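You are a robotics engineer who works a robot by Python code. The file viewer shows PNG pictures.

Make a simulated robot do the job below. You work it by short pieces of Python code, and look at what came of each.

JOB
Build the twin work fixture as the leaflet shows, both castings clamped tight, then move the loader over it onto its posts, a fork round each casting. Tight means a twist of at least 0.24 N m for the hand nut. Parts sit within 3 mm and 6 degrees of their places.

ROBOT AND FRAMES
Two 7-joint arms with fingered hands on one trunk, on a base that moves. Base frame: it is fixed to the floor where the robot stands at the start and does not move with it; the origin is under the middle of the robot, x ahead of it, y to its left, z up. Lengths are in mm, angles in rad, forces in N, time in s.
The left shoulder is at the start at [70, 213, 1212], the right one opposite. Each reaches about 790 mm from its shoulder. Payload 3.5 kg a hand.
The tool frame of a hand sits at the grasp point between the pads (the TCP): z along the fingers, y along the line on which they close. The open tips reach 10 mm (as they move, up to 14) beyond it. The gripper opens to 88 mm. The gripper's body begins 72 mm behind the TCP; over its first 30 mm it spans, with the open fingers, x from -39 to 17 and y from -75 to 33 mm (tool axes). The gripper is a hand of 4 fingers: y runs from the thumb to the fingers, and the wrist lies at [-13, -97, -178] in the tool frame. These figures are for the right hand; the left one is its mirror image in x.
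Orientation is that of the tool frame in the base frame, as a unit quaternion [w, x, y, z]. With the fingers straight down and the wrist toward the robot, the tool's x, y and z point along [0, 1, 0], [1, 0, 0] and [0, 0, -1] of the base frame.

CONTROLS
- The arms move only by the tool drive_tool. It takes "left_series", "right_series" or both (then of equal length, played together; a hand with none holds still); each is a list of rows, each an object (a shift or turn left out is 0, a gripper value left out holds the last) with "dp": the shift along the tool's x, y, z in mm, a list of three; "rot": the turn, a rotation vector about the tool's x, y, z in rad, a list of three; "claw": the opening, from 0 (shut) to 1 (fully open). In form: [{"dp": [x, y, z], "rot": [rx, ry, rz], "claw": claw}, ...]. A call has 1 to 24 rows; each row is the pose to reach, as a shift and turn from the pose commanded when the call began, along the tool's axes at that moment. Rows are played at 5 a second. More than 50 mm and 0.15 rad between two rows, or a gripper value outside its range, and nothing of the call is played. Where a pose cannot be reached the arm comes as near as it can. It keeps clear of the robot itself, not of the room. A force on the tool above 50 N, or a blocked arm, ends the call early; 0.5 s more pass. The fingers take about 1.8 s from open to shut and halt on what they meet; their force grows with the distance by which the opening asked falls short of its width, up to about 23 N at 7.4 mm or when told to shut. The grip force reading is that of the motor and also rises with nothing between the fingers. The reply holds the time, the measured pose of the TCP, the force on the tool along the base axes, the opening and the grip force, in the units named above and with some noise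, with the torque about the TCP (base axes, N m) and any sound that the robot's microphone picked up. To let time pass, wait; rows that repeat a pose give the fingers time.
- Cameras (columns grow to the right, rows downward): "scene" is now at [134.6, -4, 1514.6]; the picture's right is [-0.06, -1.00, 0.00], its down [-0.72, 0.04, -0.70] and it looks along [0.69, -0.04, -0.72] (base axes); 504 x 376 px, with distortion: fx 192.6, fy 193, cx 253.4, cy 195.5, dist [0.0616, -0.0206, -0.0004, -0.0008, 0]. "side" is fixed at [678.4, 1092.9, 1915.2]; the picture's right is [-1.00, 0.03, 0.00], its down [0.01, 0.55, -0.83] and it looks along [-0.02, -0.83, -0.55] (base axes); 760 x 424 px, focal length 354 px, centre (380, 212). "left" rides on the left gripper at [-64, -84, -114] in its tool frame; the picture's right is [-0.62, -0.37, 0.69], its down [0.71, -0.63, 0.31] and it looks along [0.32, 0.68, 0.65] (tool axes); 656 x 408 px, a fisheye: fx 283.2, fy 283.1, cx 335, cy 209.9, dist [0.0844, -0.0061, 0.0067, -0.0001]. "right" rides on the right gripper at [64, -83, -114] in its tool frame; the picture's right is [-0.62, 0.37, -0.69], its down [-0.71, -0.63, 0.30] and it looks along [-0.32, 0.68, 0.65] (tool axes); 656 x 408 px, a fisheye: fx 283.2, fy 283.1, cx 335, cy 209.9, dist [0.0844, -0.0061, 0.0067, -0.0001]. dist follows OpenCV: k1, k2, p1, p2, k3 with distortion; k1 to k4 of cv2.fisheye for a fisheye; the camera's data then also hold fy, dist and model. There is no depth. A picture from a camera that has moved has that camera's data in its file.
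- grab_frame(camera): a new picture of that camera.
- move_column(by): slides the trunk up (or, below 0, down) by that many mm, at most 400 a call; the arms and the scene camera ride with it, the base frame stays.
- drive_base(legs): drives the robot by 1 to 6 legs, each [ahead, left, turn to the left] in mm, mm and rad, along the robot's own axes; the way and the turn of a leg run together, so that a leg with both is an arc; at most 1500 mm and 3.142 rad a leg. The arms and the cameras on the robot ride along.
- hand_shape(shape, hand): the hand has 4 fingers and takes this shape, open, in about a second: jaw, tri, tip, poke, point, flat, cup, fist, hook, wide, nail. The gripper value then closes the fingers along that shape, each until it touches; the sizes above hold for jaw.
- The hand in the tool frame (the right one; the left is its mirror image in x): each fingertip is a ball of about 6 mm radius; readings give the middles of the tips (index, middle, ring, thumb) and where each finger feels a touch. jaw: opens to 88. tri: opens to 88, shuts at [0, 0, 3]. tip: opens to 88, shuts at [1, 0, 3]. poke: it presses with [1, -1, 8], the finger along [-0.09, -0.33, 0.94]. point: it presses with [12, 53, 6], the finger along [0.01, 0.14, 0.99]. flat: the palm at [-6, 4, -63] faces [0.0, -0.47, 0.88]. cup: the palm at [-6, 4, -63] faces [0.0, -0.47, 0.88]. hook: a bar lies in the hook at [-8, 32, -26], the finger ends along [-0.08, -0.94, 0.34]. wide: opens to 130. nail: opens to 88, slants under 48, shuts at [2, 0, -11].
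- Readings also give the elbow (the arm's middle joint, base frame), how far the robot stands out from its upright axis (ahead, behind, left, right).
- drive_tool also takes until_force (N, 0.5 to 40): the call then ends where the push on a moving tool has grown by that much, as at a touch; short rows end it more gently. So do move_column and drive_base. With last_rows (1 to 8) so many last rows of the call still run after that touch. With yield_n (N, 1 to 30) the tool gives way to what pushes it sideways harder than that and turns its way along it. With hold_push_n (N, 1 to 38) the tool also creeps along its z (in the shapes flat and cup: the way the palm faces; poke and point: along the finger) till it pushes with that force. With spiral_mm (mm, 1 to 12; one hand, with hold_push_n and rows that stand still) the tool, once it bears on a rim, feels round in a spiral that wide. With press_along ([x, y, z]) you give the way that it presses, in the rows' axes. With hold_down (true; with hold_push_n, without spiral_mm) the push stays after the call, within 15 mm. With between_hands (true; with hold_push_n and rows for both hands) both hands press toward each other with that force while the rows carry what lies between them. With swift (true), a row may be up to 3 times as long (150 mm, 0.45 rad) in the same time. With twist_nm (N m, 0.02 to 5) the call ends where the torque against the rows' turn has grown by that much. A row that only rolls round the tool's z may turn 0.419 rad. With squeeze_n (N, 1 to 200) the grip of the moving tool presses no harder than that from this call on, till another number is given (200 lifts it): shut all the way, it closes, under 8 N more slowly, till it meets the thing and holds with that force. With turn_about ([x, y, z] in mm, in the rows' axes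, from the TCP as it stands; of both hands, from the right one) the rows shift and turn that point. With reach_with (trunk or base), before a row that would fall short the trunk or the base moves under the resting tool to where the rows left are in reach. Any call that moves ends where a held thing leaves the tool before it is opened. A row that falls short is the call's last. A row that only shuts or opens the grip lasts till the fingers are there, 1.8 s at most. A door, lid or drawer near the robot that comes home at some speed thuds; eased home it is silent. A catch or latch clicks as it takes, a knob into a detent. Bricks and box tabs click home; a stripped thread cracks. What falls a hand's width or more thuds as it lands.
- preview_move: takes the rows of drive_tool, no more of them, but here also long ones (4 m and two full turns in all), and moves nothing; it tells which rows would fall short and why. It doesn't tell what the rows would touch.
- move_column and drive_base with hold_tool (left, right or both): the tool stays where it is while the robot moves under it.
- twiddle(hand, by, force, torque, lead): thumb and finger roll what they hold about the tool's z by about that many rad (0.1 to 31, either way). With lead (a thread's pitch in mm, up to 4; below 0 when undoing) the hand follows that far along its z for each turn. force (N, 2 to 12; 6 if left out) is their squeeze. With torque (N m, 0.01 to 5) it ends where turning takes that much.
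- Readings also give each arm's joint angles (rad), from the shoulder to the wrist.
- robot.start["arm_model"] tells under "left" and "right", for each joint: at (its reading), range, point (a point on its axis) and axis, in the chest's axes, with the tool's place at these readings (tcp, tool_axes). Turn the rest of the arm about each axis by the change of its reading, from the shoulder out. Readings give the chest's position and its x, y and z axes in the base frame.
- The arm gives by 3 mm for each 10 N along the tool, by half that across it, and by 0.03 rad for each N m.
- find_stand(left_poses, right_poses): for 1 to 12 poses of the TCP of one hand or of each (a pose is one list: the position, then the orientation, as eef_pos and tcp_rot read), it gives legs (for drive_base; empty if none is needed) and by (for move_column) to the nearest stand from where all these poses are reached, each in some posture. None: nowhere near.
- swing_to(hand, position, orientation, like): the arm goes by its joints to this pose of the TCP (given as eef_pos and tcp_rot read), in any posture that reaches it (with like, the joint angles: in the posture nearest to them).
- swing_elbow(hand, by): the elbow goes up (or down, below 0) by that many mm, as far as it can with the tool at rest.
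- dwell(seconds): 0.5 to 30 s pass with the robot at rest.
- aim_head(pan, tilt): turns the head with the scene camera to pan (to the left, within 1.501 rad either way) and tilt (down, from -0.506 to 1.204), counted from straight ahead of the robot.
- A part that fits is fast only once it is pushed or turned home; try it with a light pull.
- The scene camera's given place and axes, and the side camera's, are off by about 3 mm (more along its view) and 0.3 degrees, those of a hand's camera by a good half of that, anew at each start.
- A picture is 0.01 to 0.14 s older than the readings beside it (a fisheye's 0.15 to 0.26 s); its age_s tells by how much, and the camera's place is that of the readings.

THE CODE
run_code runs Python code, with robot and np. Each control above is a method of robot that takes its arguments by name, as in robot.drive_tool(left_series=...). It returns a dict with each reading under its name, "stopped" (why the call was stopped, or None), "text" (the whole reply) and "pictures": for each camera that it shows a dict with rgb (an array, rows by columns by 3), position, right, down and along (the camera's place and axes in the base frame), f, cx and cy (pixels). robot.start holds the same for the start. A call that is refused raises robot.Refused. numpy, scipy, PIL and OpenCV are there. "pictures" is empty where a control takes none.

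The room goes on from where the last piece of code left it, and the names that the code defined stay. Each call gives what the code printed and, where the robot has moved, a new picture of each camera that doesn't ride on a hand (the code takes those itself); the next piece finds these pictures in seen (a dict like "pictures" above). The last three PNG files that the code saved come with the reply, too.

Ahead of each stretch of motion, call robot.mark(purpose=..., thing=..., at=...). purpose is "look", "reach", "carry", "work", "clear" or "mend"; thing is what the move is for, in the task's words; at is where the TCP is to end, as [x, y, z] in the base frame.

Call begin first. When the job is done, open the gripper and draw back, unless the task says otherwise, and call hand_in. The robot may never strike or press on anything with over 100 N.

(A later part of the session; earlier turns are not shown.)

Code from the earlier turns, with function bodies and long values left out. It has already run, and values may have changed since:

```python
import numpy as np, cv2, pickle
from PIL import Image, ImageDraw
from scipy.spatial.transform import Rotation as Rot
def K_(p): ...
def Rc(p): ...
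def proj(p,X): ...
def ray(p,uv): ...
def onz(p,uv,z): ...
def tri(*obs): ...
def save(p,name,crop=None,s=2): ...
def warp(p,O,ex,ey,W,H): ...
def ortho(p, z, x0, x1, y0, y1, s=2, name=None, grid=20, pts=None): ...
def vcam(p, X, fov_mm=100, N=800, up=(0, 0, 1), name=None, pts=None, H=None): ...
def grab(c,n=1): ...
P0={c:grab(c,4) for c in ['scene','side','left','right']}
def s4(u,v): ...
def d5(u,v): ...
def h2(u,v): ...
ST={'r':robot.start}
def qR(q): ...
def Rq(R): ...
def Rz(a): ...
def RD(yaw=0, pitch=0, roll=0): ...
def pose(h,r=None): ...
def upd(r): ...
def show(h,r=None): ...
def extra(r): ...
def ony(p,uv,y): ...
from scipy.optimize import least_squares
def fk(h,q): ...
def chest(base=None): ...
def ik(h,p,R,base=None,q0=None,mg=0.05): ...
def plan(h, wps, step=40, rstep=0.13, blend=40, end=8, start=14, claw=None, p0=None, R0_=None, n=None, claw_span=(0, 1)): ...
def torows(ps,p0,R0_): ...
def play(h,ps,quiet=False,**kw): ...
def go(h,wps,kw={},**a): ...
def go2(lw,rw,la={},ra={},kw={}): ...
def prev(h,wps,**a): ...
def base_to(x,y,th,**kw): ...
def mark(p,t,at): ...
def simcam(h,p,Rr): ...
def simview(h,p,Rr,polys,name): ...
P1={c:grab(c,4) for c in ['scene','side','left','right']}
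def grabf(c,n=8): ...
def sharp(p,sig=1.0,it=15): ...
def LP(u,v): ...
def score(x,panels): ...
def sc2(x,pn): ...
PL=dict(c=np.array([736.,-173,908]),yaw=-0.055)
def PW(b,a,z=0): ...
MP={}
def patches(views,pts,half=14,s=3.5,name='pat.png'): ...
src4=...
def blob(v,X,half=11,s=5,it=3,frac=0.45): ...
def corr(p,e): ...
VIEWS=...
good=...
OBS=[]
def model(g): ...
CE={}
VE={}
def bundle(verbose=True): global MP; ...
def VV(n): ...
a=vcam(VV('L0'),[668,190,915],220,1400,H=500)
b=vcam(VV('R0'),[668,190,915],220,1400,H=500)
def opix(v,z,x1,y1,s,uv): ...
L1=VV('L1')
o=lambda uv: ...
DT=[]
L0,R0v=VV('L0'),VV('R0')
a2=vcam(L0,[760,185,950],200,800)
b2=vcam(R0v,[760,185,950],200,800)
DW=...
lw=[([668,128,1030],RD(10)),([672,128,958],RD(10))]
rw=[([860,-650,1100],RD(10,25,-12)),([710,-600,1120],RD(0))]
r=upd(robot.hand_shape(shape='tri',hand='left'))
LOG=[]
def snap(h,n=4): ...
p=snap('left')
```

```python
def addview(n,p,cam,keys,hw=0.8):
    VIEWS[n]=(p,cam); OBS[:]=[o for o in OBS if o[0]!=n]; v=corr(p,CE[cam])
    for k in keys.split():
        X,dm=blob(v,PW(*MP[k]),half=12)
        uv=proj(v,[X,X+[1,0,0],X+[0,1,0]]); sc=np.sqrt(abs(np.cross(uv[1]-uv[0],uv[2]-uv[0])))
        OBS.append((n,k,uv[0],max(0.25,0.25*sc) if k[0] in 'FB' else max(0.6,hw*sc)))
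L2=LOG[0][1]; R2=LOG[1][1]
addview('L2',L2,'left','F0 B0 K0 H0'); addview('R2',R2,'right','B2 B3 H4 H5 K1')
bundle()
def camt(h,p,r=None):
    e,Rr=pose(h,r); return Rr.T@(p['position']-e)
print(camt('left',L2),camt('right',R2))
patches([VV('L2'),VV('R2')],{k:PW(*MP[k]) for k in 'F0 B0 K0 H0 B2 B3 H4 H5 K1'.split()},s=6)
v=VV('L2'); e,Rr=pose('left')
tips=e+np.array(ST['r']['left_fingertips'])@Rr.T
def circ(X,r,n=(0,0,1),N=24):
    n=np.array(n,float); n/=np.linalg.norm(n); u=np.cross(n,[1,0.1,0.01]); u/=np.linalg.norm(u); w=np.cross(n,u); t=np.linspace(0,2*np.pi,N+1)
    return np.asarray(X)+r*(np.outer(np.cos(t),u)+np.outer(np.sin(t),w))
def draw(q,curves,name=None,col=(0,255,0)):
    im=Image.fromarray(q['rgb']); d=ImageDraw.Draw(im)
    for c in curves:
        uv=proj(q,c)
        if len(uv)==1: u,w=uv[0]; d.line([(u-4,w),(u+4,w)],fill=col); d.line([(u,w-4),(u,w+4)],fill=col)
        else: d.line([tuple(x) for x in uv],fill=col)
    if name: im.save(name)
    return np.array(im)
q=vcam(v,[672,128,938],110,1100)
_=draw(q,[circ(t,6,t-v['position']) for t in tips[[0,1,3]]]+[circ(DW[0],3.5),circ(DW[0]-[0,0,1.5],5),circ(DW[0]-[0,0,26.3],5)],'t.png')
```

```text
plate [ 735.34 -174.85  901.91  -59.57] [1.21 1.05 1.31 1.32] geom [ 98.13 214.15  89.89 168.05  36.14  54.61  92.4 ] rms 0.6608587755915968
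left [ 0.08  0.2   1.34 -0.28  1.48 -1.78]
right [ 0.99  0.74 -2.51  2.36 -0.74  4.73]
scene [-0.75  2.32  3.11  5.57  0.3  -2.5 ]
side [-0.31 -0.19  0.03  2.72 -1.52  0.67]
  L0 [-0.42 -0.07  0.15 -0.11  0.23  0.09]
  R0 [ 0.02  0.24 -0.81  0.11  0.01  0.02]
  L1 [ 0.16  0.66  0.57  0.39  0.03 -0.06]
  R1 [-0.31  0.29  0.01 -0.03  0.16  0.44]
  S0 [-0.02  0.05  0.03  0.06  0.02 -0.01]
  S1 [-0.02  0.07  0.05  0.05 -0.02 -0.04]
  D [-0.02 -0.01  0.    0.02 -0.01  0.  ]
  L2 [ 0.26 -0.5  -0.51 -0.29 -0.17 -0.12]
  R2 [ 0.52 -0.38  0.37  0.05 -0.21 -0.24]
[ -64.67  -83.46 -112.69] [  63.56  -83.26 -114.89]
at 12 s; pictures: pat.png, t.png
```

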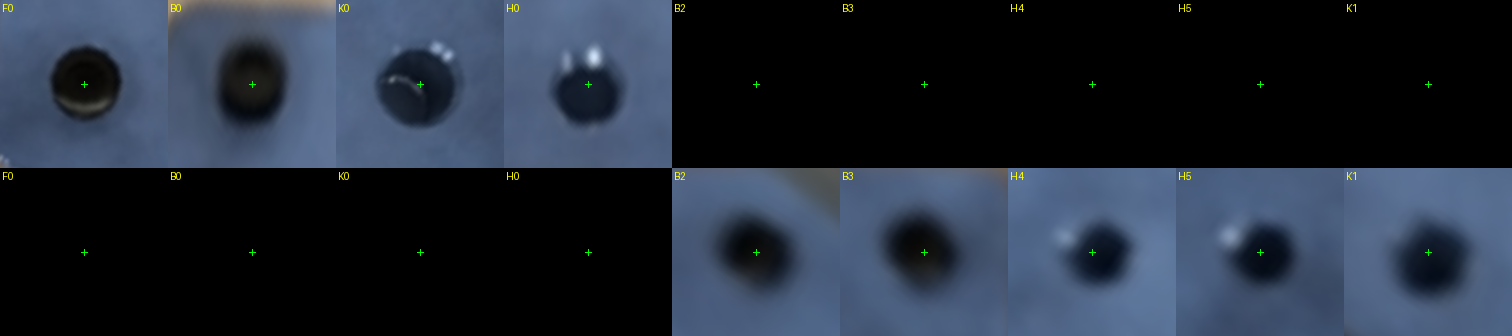

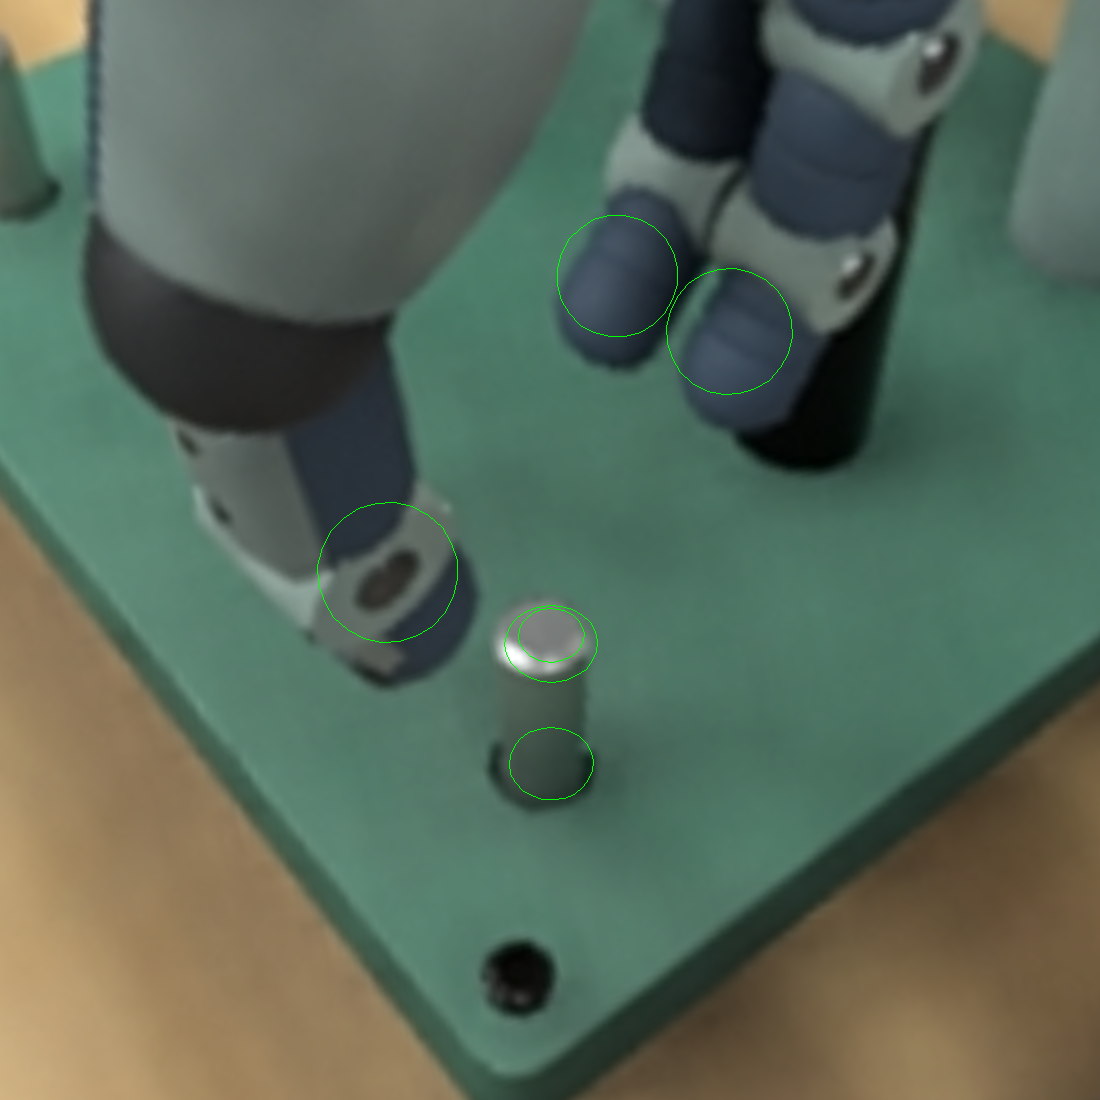

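```python
r1={'left_eef_pos':[707.8,76.35,1257.85],'left_tcp_rot':[0.0,0.727,0.687,-0.001],'right_eef_pos':[749.4,-366.6,1193.5],'right_tcp_rot':Rq(Rot.from_rotvec([-0.001,0.001,0]).as_matrix()@RD(-3.22))}
HV={'L0':robot.start,'R0':robot.start,'L1':r1,'R1':r1,'L2':LOG[0][2],'R2':LOG[1][2]}
RAW={n:VIEWS[n][0] for n in HV}
MR={}
for h in ['left','right']:
    As=[Rc(RAW[n])@pose(h,HV[n])[1] for n in HV if VIEWS[n][1]==h]
    m=Rot.from_matrix(np.array(As)).mean(); MR[h]=m.as_matrix()
    for A in As: print(h,(Rot.from_matrix(A)*m.inv()).as_rotvec()*1e3)
MT={'left':np.array([-65,-83.6,-113.6]),'right':np.array([64,-82.6,-114.2])}
def tie(p,h,r):
    e,Rr=pose(h,r); q=dict(p); Rt=Rot.from_matrix(np.array([Rr,Rc(p).T@MR[h]])).mean().as_matrix()
    q['position']=0.85*(e+Rt@MT[h])+0.15*p['position']; q['right'],q['down'],q['along']=MR[h]@Rt.T; q['eef']=e; q['Rt']=Rt; return q
for n in HV: VIEWS[n]=(tie(RAW[n],VIEWS[n][1],HV[n]),VIEWS[n][1])
bundle()
def snap(h,n=4):
    p=grabf(h,n); LOG.append((h,p,ST['r'])); return tie(p,h,ST['r'])
def look(h,n=4): return corr(snap(h,n),CE[h])
v=VV('L2'); q2=vcam(v,[672,128,938],110,1100)
print(onz(q2,(544,637),922.5),onz(q2,(542,765),897))
L0=VV('L0');L1=VV('L1');R0v=VV('R0')
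def reb(q,vnew,vold): return None
for n,X in [('L1',None)]:
    pass
ims=[]
for n in ['L0','L1','R0','L2']:
    row=[]
    for d in DW:
        qq=vcam(VV(n),d-[0,0,10],45,300); row.append(draw(qq,[circ(d-[0,0,1],5),circ(d-[0,0,26.3],6)]))
    ims.append(np.hstack(row))
Image.fromarray(np.vstack(ims)).save('t.png')
```

```text
left [-0.38 -0.74  2.44]
left [-0.34  1.04 -1.31]
left [ 0.71 -0.3  -1.13]
right [-0.44 -2.08 -0.21]
right [ 1.02 -0.63 -0.56]
right [-0.59  2.71  0.77]
plate [ 735.47 -175.16  902.12  -59.47] [1.22 1.05 1.34 1.31] geom [ 98.2  214.36  90.05 168.25  36.12  54.68  92.48] rms 0.6454155265302964
left [-0.01  0.34  1.67 -1.68  0.71 -0.81]
right [ 0.87  0.61 -2.67  2.04 -1.39  4.46]
scene [-0.57  2.09  2.52  5.48  0.2  -2.41]
side [-0.31 -0.15 -0.21  2.48 -1.45  0.7 ]
  L0 [ 0.05 -0.12 -0.33 -0.18 -0.13  0.06]
  R0 [ 0.7   0.04 -0.24  0.04 -0.34  0.01]
  L1 [-0.55  0.17  1.02  0.2   0.39  0.06]
  R1 [-0.83  0.04 -0.19 -0.02  0.32  0.26]
  S0 [-0.05  0.08  0.02  0.08  0.04 -0.01]
  S1 [ 0.01  0.03  0.05  0.02 -0.04 -0.04]
  D [-0.02 -0.01 -0.01  0.02 -0.01  0.01]
  L2 [ 0.49  0.02 -0.23 -0.11 -0.2  -0.17]
  R2 [ 0.26  0.05  0.1   0.09 -0.06 -0.07]
[671.73 128.66 922.5 ] [671.1  128.43 897.  ]
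at 12 s; pictures: t.png
```

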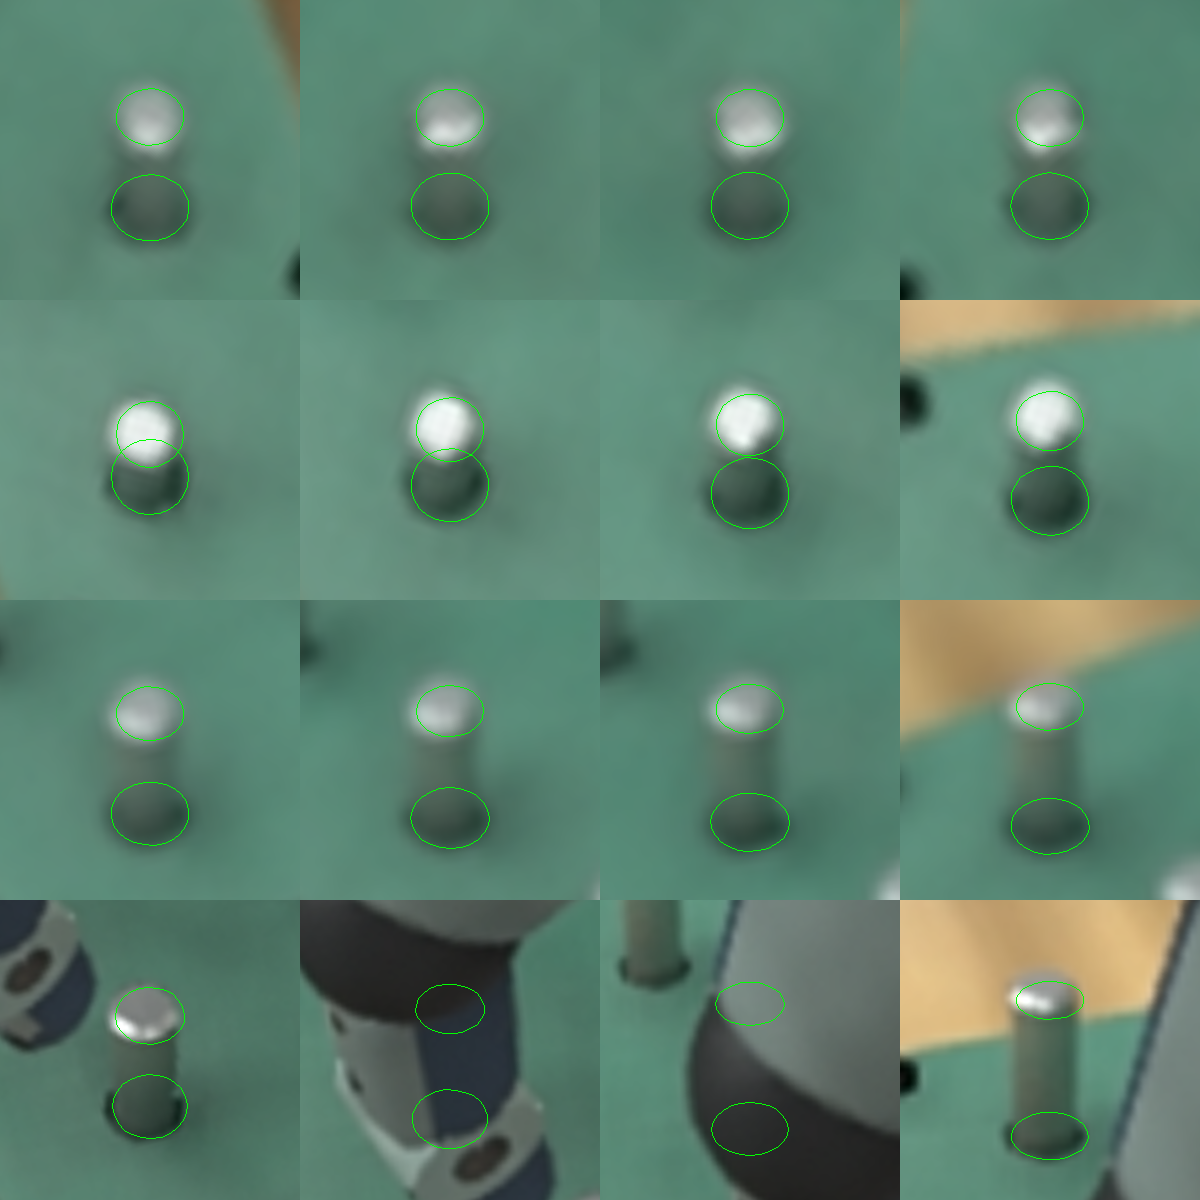

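```python
DW=[d+[-0.7,0.45,0] for d in DW]
def grip(h,c=0.0,n=1,**kw):
    r=upd(robot.drive_tool(**{h+'_series':[{'claw':c}]*n},**kw)); show(h); extra(r); print('  tips',r[h+'_fingertips']); return r
mark('reach','dowel',[DW[0][0],DW[0][1],917.5])
r=go('left',[([DW[0][0],DW[0][1],917.5],RD(10))],step=12,kw=dict(until_force=6))
if not r['stopped']:
    v=look('left'); e,Rr=pose('left'); tips=e+np.array(ST['r']['left_fingertips'])@Rr.T
    q=vcam(v,DW[0]-[0,0,10],70,700); i1=draw(q,[circ(t,6,t-v['position']) for t in tips[[0,1,3]]]+[circ(DW[0]-[0,0,1.5],5),circ(DW[0]-[0,0,26.3],6)])
    grip('left',0.0,1)
    v=look('left'); e,Rr=pose('left'); tips=e+np.array(ST['r']['left_fingertips'])@Rr.T
    q=vcam(v,DW[0]-[0,0,10],70,700); i2=draw(q,[circ(t,6,t-v['position']) for t in tips[[0,1,3]]]+[circ(DW[0]-[0,0,1.5],5),circ(DW[0]-[0,0,26.3],6)])
    Image.fromarray(np.hstack([i1,i2])).save('t.png')
```

```text
left t 14.6 pos [669.7 128.5 918.6] yaw 10.1 z [0.002, -0.001, -1.0] F [-0.8, -0.1, -0.9] M [0.0, -0.01, -0.02] w 26.8 gf 0.1 stop None
  > left joints allow a turn about the tool's z of: [3.84, -4.014]
left t 16.2 pos [667.  126.7 916.9] yaw 9.8 z [0.0, 0.0, -1.0] F [-4.2, -0.3, 0.0] M [-0.04, 0.0, 0.02] w 1.7 gf 19.8 stop None
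  > left_touch: [[-3.1, 11.5, -8.4], [7.0, 10.6, -7.0], -, [-0.3, 2.4, 0.6]]
  > left joints allow a turn about the tool's z of: [3.84, -4.014]
  tips [[-5.4, 0.1, 1.1], [10.1, -2.0, -0.7], [20.8, -5.4, -50.4], [-1.3, -0.1, -0.6]]
at 16 s; pictures: scene, side, t.png
```

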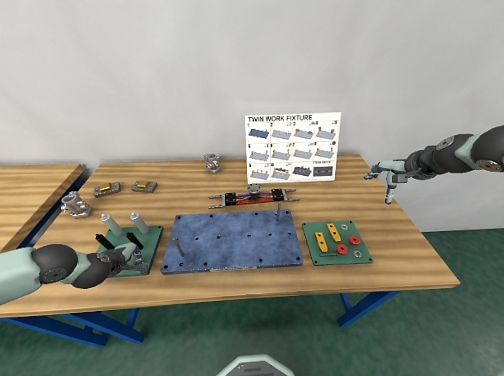

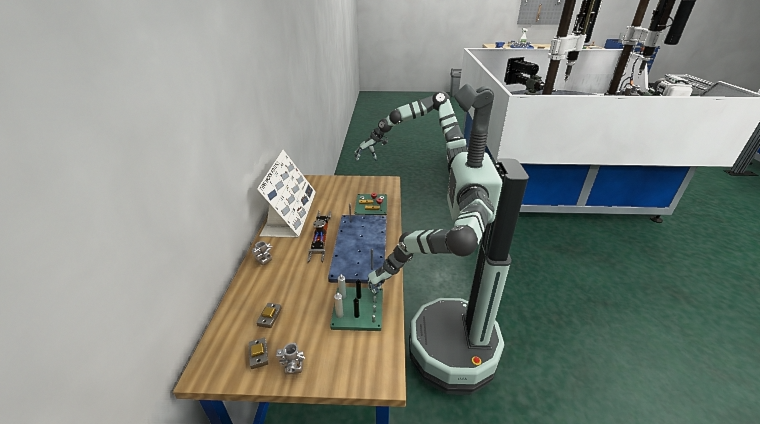

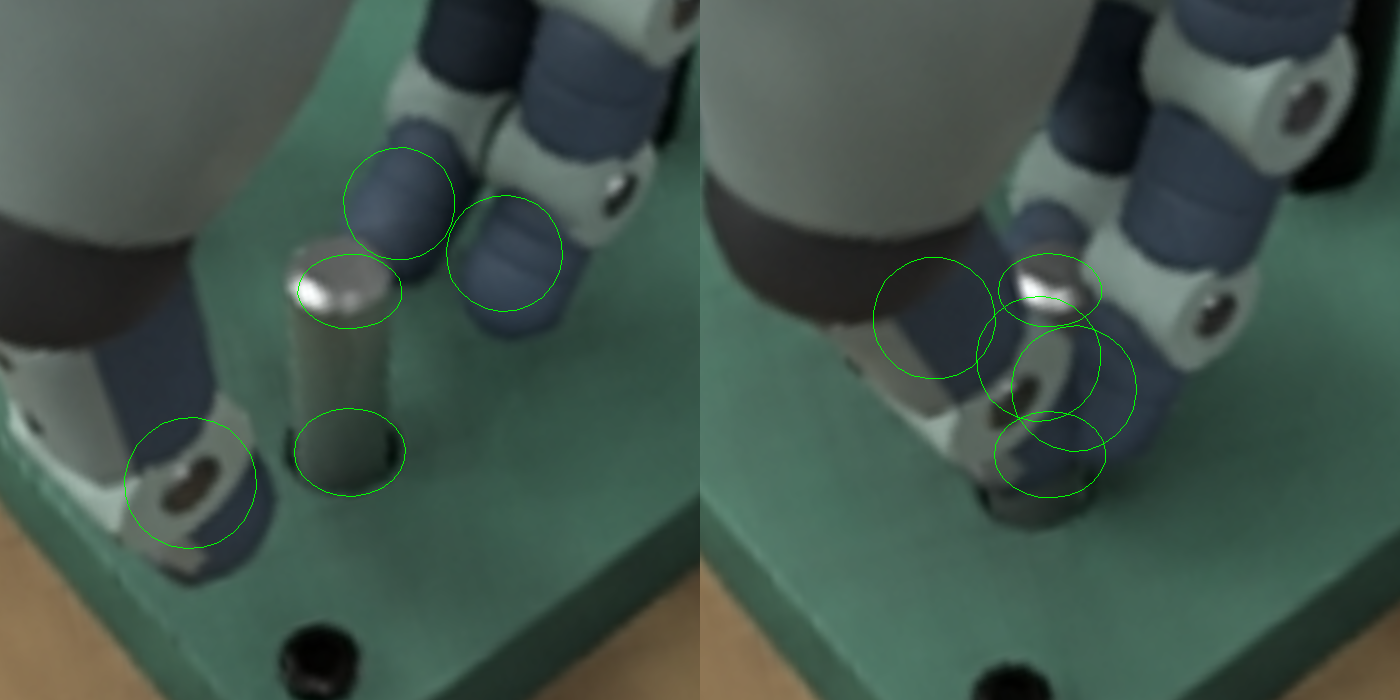

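```python
va=v
grip('left',0.0,2,squeeze_n=9)
v=look('left')
Image.fromarray(np.hstack([vcam(sharp(x,0.8,8),DW[0]-[0,0,5],60,750)['rgb'] for x in (va,v)])).save('t.png')
print(ST['r']['text'])
```

```text
left t 17.1 pos [667.4 128.2 917. ] yaw 10.0 z [-0.002, 0.001, -1.0] F [-5.8, 1.7, 2.0] M [-0.02, -0.01, 0.0] w 0.1 gf 9.3 stop None
  > left_touch: [[-4.8, 9.5, -9.1], [5.0, 12.2, -5.7], -, [-1.8, 2.9, 1.3]]
  > left joints allow a turn about the tool's z of: [3.84, -4.014]
  tips [[-7.4, 2.6, 1.3], [8.7, 0.1, 1.3], [21.1, -4.2, -54.9], [-1.3, -0.1, -0.6]]
clock: 17.1
left_eef_pos: [667.4, 128.2, 917.0]
left_tcp_rot: [-0.001, 0.643, 0.766, 0.0]
left_wrist_force: [-5.8, 1.7, 2.0]
left_mean force: [-5.79, 0.75, 0.93]
left_moment: [-0.02, -0.01, 0.0]
left_grip_width: 0.1
left_finger_force: 9.3
left_shape: tri
left_fingertips: [[-7.4, 2.6, 1.3], [8.7, 0.1, 1.3], [21.1, -4.2, -54.9], [-1.3, -0.1, -0.6]]
left_touch: [[-4.8, 9.5, -9.1], [5.0, 12.2, -5.7], -, [-1.8, 2.9, 1.3]]
left_joint angles: [2.323, 1.199, 0.407, 2.201, 0.709, 0.599, -0.62]
left_elbow: [415.2, 277.7, 1272.0]
right_eef_pos: [709.8, -599.9, 1121.8]
right_tcp_rot: [-0.001, 0.707, 0.707, 0.0]
right_wrist_force: [1.2, -0.5, -0.1]
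right_mean force: [0.21, 0.12, -0.19]
right_moment: [-0.01, -0.02, 0.01]
right_grip_width: 87.8
right_finger_force: 0.0
right_shape: jaw
right_fingertips: [[5.2, 49.5, 2.5], [-9.3, 50.2, 3.2], [-23.6, 50.1, 0.4], [0.4, -49.8, 1.6]]
right_joint angles: [2.885, 0.717, 0.017, 1.819, 0.424, -0.29, -0.752]
right_elbow: [343.1, -602.8, 1418.2]
left joints allow a turn about the tool's z of: [3.84, -4.014]
trunk travel left (down, up): [-775.0, 65.0]
robot x, y, heading: [216.3, -191.1, -0.062]
stands out: [581.0, 265.0, 560.0, 476.0]
chest position: [214.6, -192.4, 1210.3]
chest axes: [[0.9984, -0.0563, -0.001], [0.0563, 0.9984, -0.0003], [0.001, 0.0003, 1.0]]
head pan, tilt: [-0.061, 0.798]
at 17 s; pictures: scene, side, t.png
```

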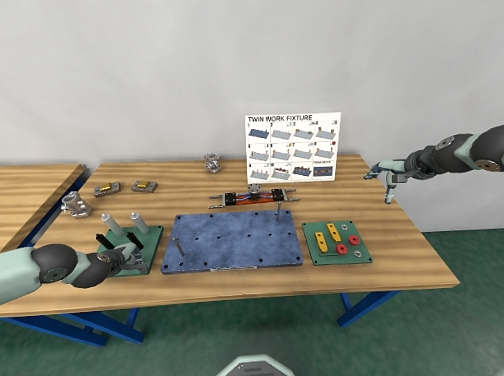

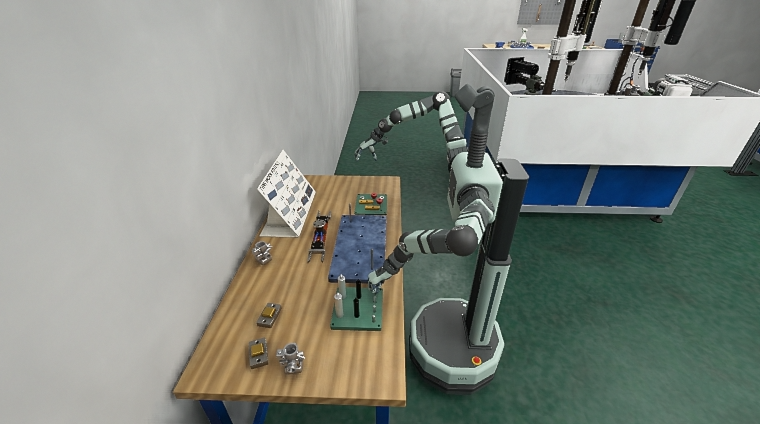

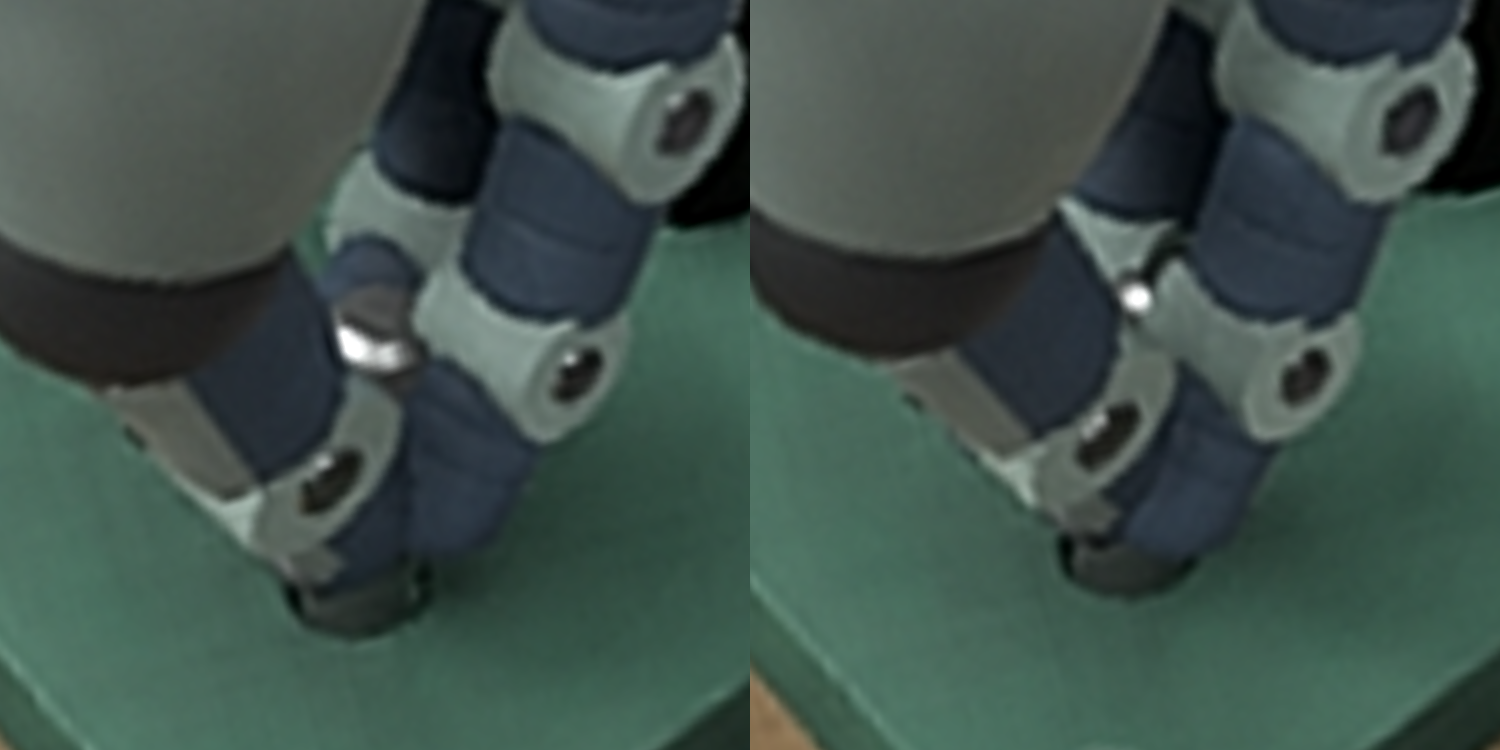

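```python
mark('mend','dowel',[DW[0][0],DW[0][1],918])
grip('left',0.3,1)
go('left',[([667,128,935],RD(10)),([660,127,948],RD(10))],step=15)
r=upd(robot.hand_shape(shape='tip',hand='left')); print(r['left_fingertips'],r['stopped'])
go('left',[([668,128,940],RD(10)),([DW[0][0],DW[0][1],933],RD(10))],step=4,claw=0.26)
def tipsW(h):
    e,Rr=pose(h); return e+np.array(ST['r'][h+'_fingertips'])@Rr.T
def tipc(h,v,idx=(0,3)): return [circ(t,6,t-v['position']) for t in tipsW(h)[list(idx)]]
v=look('left'); print(ST['r']['left_fingertips'],camt('left',LOG[-1][1]))
q=vcam(v,DW[0]-[0,0,5],70,800); _=draw(q,tipc('left',v)+[circ(DW[0]-[0,0,1.5],5),circ(DW[0]-[0,0,26.3],6)],'t.png')
```

```text
left t 19.0 pos [667.8 128.  916.6] yaw 10.0 z [-0.002, 0.001, -1.0] F [0.1, 0.5, 0.0] M [0.02, -0.03, 0.03] w 29.0 gf 0.0 stop None
  > left joints allow a turn about the tool's z of: [3.84, -4.014]
  tips [[-6.3, 19.0, 3.2], [7.7, 19.1, 2.9], [21.6, -5.6, -45.9], [0.1, -20.0, 2.1]]
left t 20.1 pos [661.4 126.5 949.1] yaw 10.0 z [-0.002, 0.001, -1.0] F [0.0, -0.1, 0.3] M [-0.01, -0.04, -0.04] w 28.4 gf 0.0 stop None
  > left joints allow a turn about the tool's z of: [3.665, -4.014]
[[0.4, 48.6, 2.2], [7.8, -3.4, -37.6], [21.6, -5.6, -45.9], [0.1, -49.1, 2.1]] None
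left t 22.5 pos [673.5 129.  932.8] yaw 10.1 z [0.007, -0.001, -1.0] F [-0.4, 0.1, 0.0] M [-0.01, 0.01, -0.01] w 25.3 gf 1.4 stop None
  > left joints allow a turn about the tool's z of: [3.84, -4.014]
[[-0.5, 18.2, 2.8], [7.1, -3.1, -40.1], [20.6, -5.6, -47.6], [0.0, -18.4, 2.3]] [ -65.36  -83.19 -113.85]
at 23 s; pictures: scene, side, t.png
```

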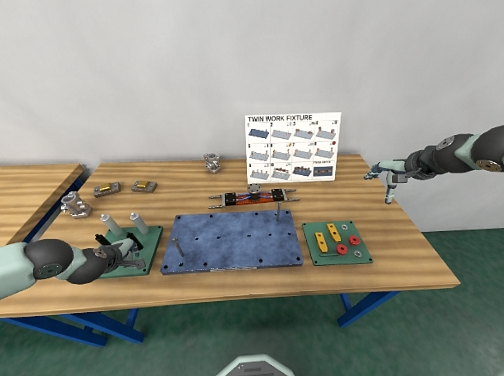

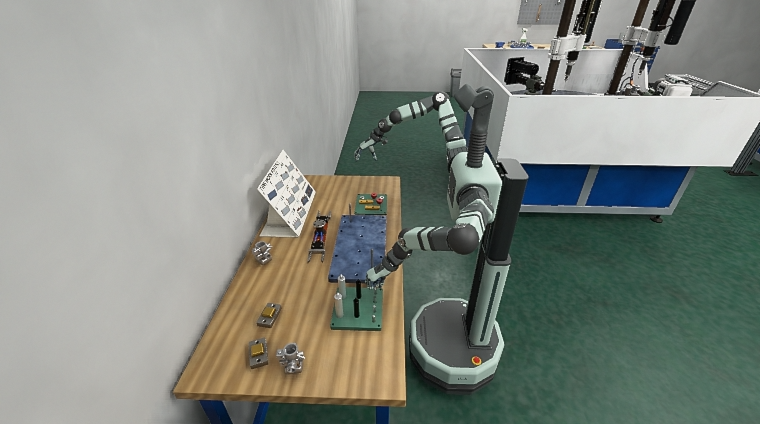

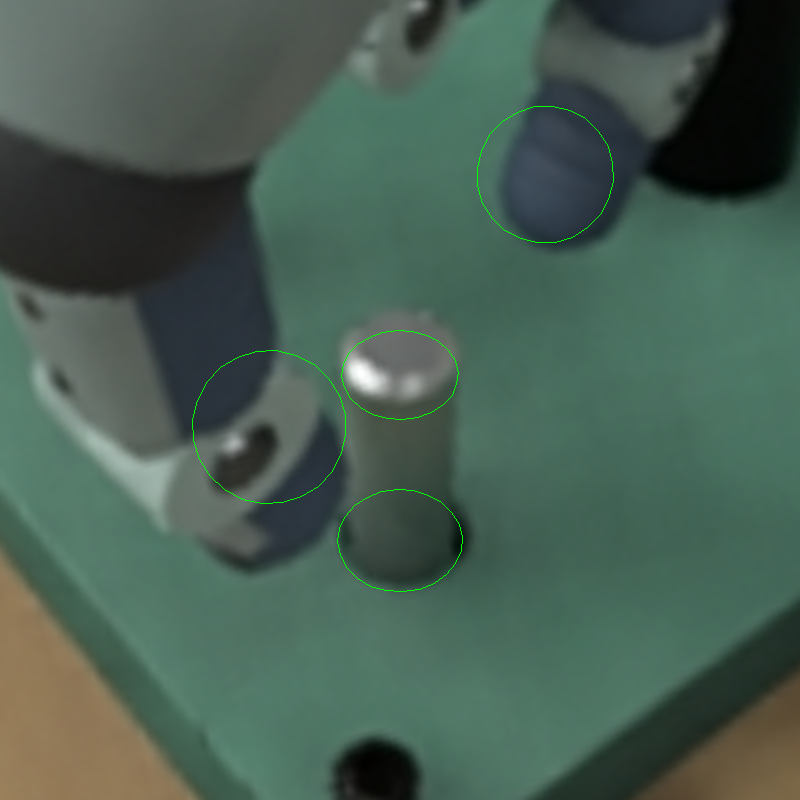

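```python
mark('reach','dowel',[671.6,128.4,919])
go('left',[([671.6,128.4,919],RD(10))],step=8)
grip('left',0.0,2,squeeze_n=10)
v=look('left'); print(camt('left',LOG[-1][1]))
q=vcam(sharp(v,0.8,8),DW[0]-[0,0,8],60,800); _=draw(q,tipc('left',v)+[circ(DW[0],5),circ(DW[0]-[0,0,26.3],6)],'t.png')
```

```text
left t 23.3 pos [672.1 128.8 917.4] yaw 10.0 z [-0.007, 0.001, -1.0] F [0.1, 0.0, 0.8] M [0.0, -0.01, 0.01] w 23.1 gf 0.2 stop None
  > left joints allow a turn about the tool's z of: [3.84, -4.014]
left t 25.4 pos [672.  128.9 917.8] yaw 10.0 z [-0.003, -0.003, -1.0] F [1.0, -2.4, 0.2] M [-0.05, 0.0, -0.02] w 5.0 gf 4.5 stop None
  > left_touch: [[1.7, 4.5, 3.9], -, -, [2.3, -3.5, 2.0]]
  > left joints allow a turn about the tool's z of: [3.84, -4.014]
  tips [[-1.1, 7.1, 3.1], [6.9, -2.5, -39.5], [20.4, -6.2, -47.1], [-0.7, -5.8, 2.1]]
[ -66.84  -83.24 -115.37]
at 25 s; pictures: scene, side, t.png
```

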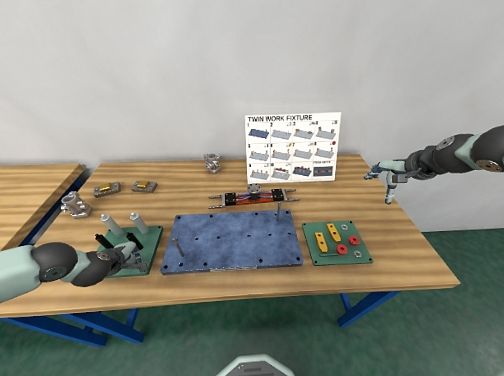

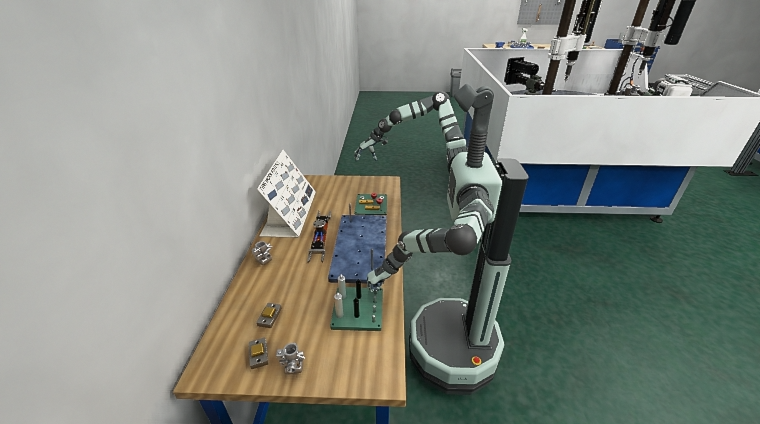

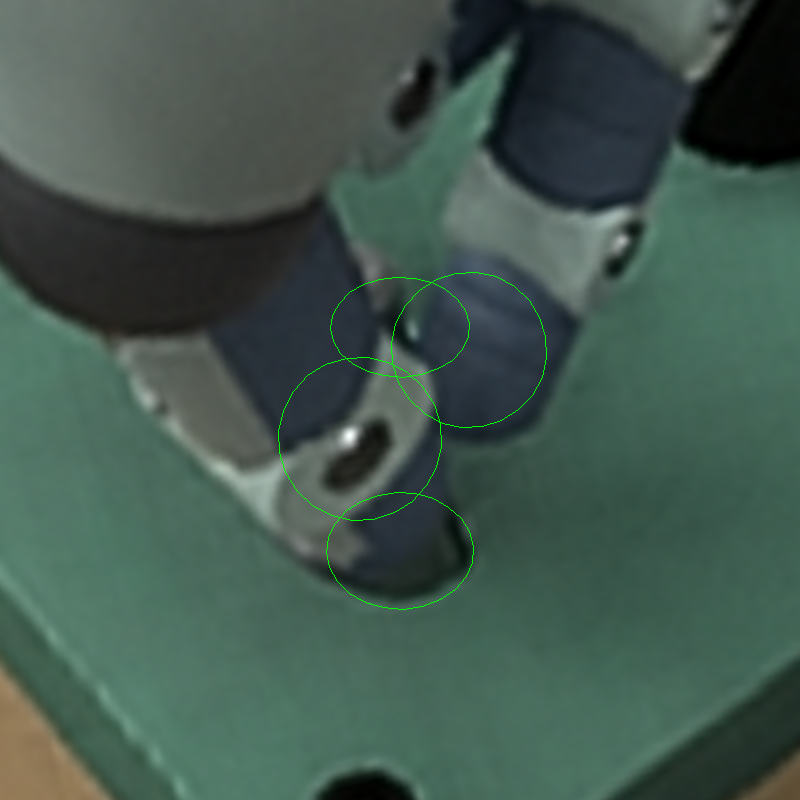

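```python
mark('mend','dowel',[671,129,918])
grip('left',0.28,1)
go('left',[([670,128.8,935],RD(10)),([662,127.5,946],RD(10))],step=15)
v=look('left'); q=vcam(sharp(v,0.8,8),DW[0]-[0,0,8],60,700); i1=draw(q,[circ(DW[0],5),circ(DW[0]-[0,0,26.3],6)])
r=upd(robot.hand_shape(shape='tri',hand='left')); print(r['left_fingertips'],r['stopped'])
go('left',[([667,128.5,940],RD(10)),([670.5,129,930],RD(10))],step=3.5,claw=0.26)
v=look('left'); print(ST['r']['left_fingertips'],camt('left',LOG[-1][1]))
q=vcam(sharp(v,0.8,8),DW[0]-[0,0,8],60,700); i2=draw(q,tipc('left',v,(0,1,3))+[circ(DW[0],5),circ(DW[0]-[0,0,26.3],6)])
Image.fromarray(np.hstack([i1,i2])).save('t.png')
```

```text
left t 26.8 pos [671.6 128.1 918. ] yaw 10.0 z [-0.004, -0.002, -1.0] F [0.0, 0.0, -0.7] M [-0.02, 0.01, -0.02] w 25.7 gf 0.1 stop None
  > left joints allow a turn about the tool's z of: [3.84, -4.014]
  tips [[0.2, 17.8, 4.1], [6.9, -2.5, -39.5], [20.4, -6.2, -47.1], [0.1, -17.7, 1.7]]
left t 27.8 pos [662.4 127.6 947. ] yaw 10.0 z [-0.004, -0.002, -1.0] F [0.2, -0.3, 1.0] M [-0.01, -0.03, 0.0] w 26.0 gf 0.1 stop None
  > left joints allow a turn about the tool's z of: [3.665, -4.014]
[[-7.5, 48.9, 2.7], [8.3, 46.5, 4.5], [20.4, -6.2, -47.1], [0.1, -49.2, 2.0]] None
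left t 30.8 pos [669.7 128.  928.8] yaw 10.0 z [0.003, 0.0, -1.0] F [0.5, -0.5, -0.8] M [0.04, 0.02, 0.01] w 23.8 gf 0.0 stop None
  > left joints allow a turn about the tool's z of: [3.84, -4.014]
[[-6.8, 16.3, 3.9], [8.2, 17.2, 2.4], [21.1, -5.3, -47.2], [-0.4, -16.6, 1.9]] [ -64.73  -83.26 -113.32]
at 31 s; pictures: scene, side, t.png
```

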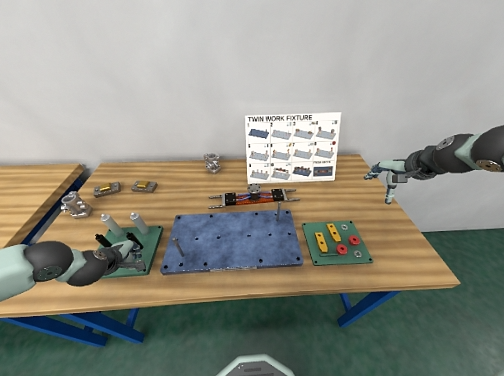

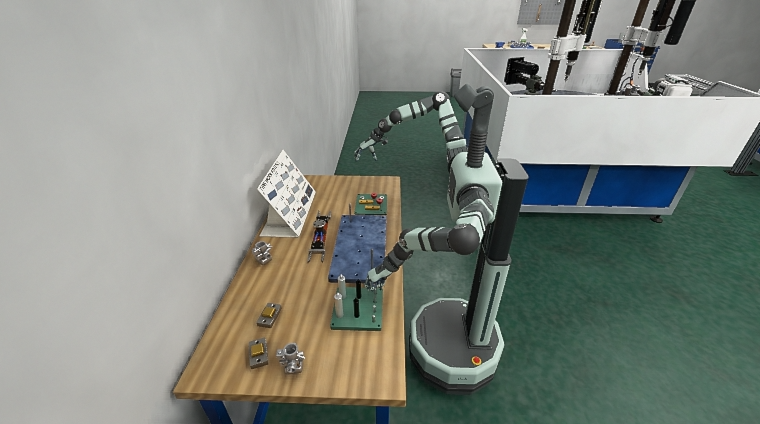

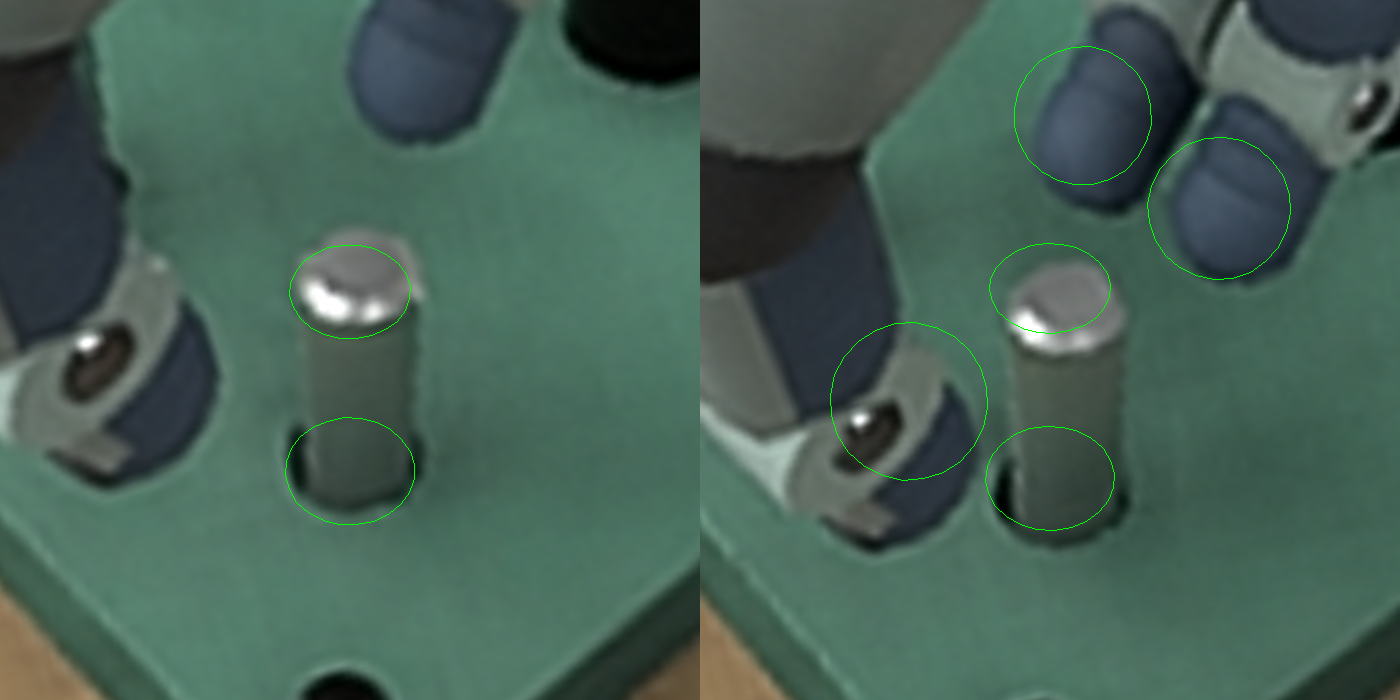

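```python
def blobg(v,X,half=7,s=8):
    q=dict(v); q['rgb']=np.repeat(v['rgb'][...,1:2],3,2); return blob(q,X,half=half,s=s)
for i,(h,p,r) in enumerate(LOG):
    if h!='left': continue
    e,Rr=pose(h,r)
    a_=blobg(corr(p,CE[h]),[651.5,109.5,897.5])[0]; b_=blobg(corr(tie(p,h,r),CE[h]),[651.5,109.5,897.5])[0]
    print(i,r['clock'],e,'camt',camt(h,p,r),'rot',(Rot.from_matrix(Rc(p)@Rr)*Rot.from_matrix(MR[h]).inv()).as_rotvec()*1e3,'given',a_[:2],'tied',b_[:2],r['chest position'],p['age_s'])
for i in range(3):
    q=robot.grab_frame(camera='left')['pictures']['left']; print(q['position'],q['along'].tolist(),q['age_s'])
```

```text
0 12.3 [672.  128.5 959.1] camt [ -64.67  -83.46 -112.69] rot [ 0.71 -0.3  -1.13] given [651.48 110.37] tied [651.78 110.28] [216.2, -191.5, 1211.0] 0.215
2 14.6 [669.7 128.5 918.6] camt [ -65.05  -82.98 -111.91] rot [-2.23  0.5  -0.29] given [651.57 110.3 ] tied [651.26 110.95] [216.2, -191.6, 1211.0] 0.24
3 16.2 [667.  126.7 916.9] camt [ -65.24  -82.23 -114.3 ] rot [ 2.65 -0.04  0.57] given [648.74 108.66] tied [647.67 108.27] [215.1, -192.9, 1210.2] 0.238
4 17.1 [667.4 128.2 917. ] camt [ -65.    -82.18 -113.99] rot [-0.26  1.44  1.24] given [653.48 110.35] tied [652.   109.85] [214.6, -192.4, 1210.3] 0.237
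5 22.5 [673.5 129.  932.8] camt [ -65.36  -83.19 -113.85] rot [-1.18 -1.71 -2.07] given [652.9  109.75] tied [652.43 110.12] [217.1, -191.0, 1210.3] 0.236
6 25.4 [672.  128.9 917.8] camt [ -66.84  -83.24 -115.37] rot [ 0.47 -0.44 -0.1 ] given [653.52 110.02] tied [652.47 110.86] [216.9, -191.2, 1210.3] 0.217
7 27.8 [662.4 127.6 947. ] camt [ -64.52  -81.68 -112.78] rot [-0.03  1.52 -0.28] given [654.14 111.09] tied [652.73 110.44] [216.8, -191.1, 1210.3] 0.221
8 30.8 [669.7 128.  928.8] camt [ -64.73  -83.26 -113.32] rot [-1.08 -0.11  0.17] given [651.67 108.1 ] tied [651.37 108.  ] [216.8, -191.0, 1210.3] 0.235
[ 598.6   49.8 1041.9] [0.6194, 0.4373, -0.6521] 0.235
[ 598.6   49.8 1041.9] [0.6194, 0.4373, -0.6521] 0.235
[ 598.6   49.8 1041.9] [0.6194, 0.4373, -0.6521] 0.235
at 31 s; pictures: none, as the robot has not moved
```

```python
upd(robot.dwell(seconds=0.5)); show('left')
v=look('left'); h,p,r=LOG[-1]
print(camt(h,p,r),blobg(corr(p,CE[h]),[651.5,109.5,897.5])[0],blobg(v,[651.5,109.5,897.5])[0],p['age_s'])
q=vcam(sharp(v,0.8,8),DW[0]-[0,0,8],60,700); i2=draw(q,tipc('left',v,(0,1,3))+[circ(DW[0],5),circ(DW[0]-[0,0,26.3],6)],'t.png')
```

```text
left t 31.3 pos [669.8 127.9 928.9] yaw 10.0 z [0.003, 0.0, -1.0] F [-0.8, -0.5, -0.5] M [0.0, 0.0, 0.02] w 22.0 gf 0.1 stop None
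[ -64.73  -83.26 -113.32] [652.03 109.35 897.5 ] [651.69 109.29 897.5 ] 0.245
at 31 s; pictures: scene, side, t.png
```

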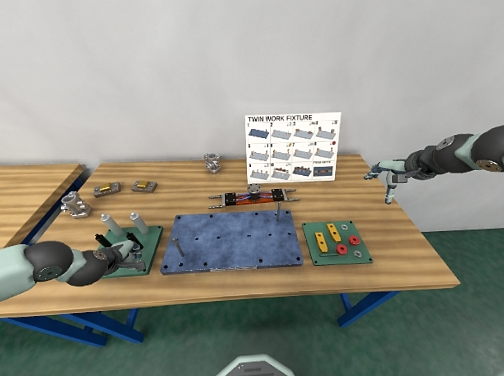

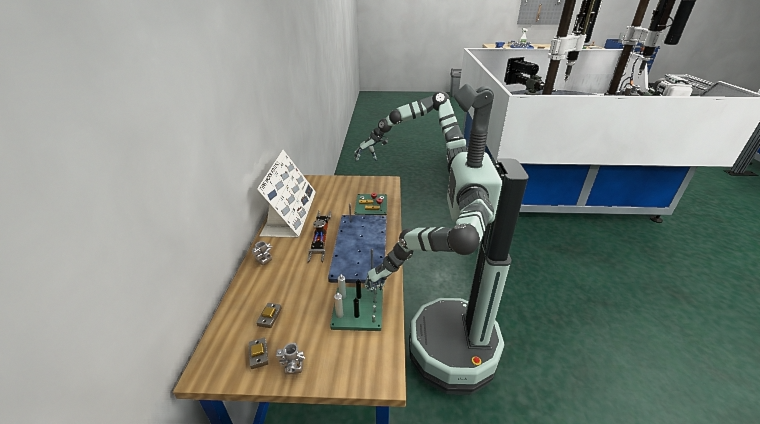

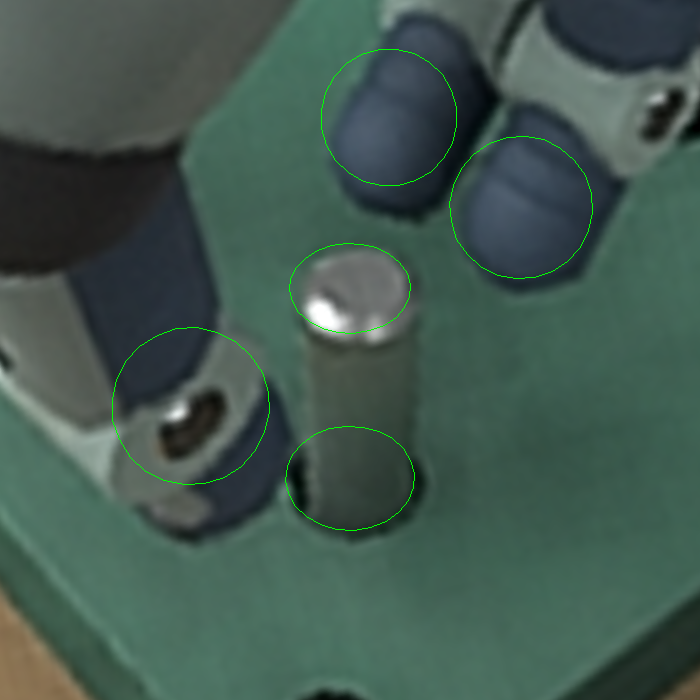

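```python
def go(h,wps,kw={},hold=0,**a):
    ps=plan(h,wps,**a); ps+= [list(ps[-1]) for _ in range(hold)]
    return play(h,ps,**kw)
mark('reach','dowel',[670,127.9,919])
go('left',[([669.9,127.9,919],None)],step=8)
grip('left',0.0,3,squeeze_n=5)
v=look('left'); print(camt('left',LOG[-1][1]))
q=vcam(sharp(v,0.8,8),DW[0]-[0,0,8],60,800); _=draw(q,tipc('left',v,(0,1,3))+[circ(DW[0],5),circ(DW[0]-[0,0,26.3],6)],'t.png')
```

```text
left t 32.0 pos [670.8 127.7 920.1] yaw 10.0 z [0.003, 0.0, -1.0] F [0.0, -0.5, 0.0] M [-0.02, -0.03, 0.0] w 22.0 gf 0.1 stop None
  > left joints allow a turn about the tool's z of: [3.84, -4.014]
left t 33.7 pos [668.9 128.7 920.4] yaw 10.0 z [0.003, 0.0, -1.0] F [1.4, 0.7, 0.0] M [0.01, -0.01, -0.02] w 2.8 gf 4.3 stop None
  > left_touch: [[-5.3, 6.4, 3.0], [2.6, 4.2, 4.7], -, [-1.3, -2.0, 2.5]]
  > left joints allow a turn about the tool's z of: [3.84, -4.014]
  tips [[-8.2, 9.2, 3.7], [8.4, 5.9, 2.8], [21.5, -6.2, -50.0], [-1.3, -6.8, 1.7]]
[ -64.37  -82.38 -113.22]
at 34 s; pictures: scene, side, t.png
```

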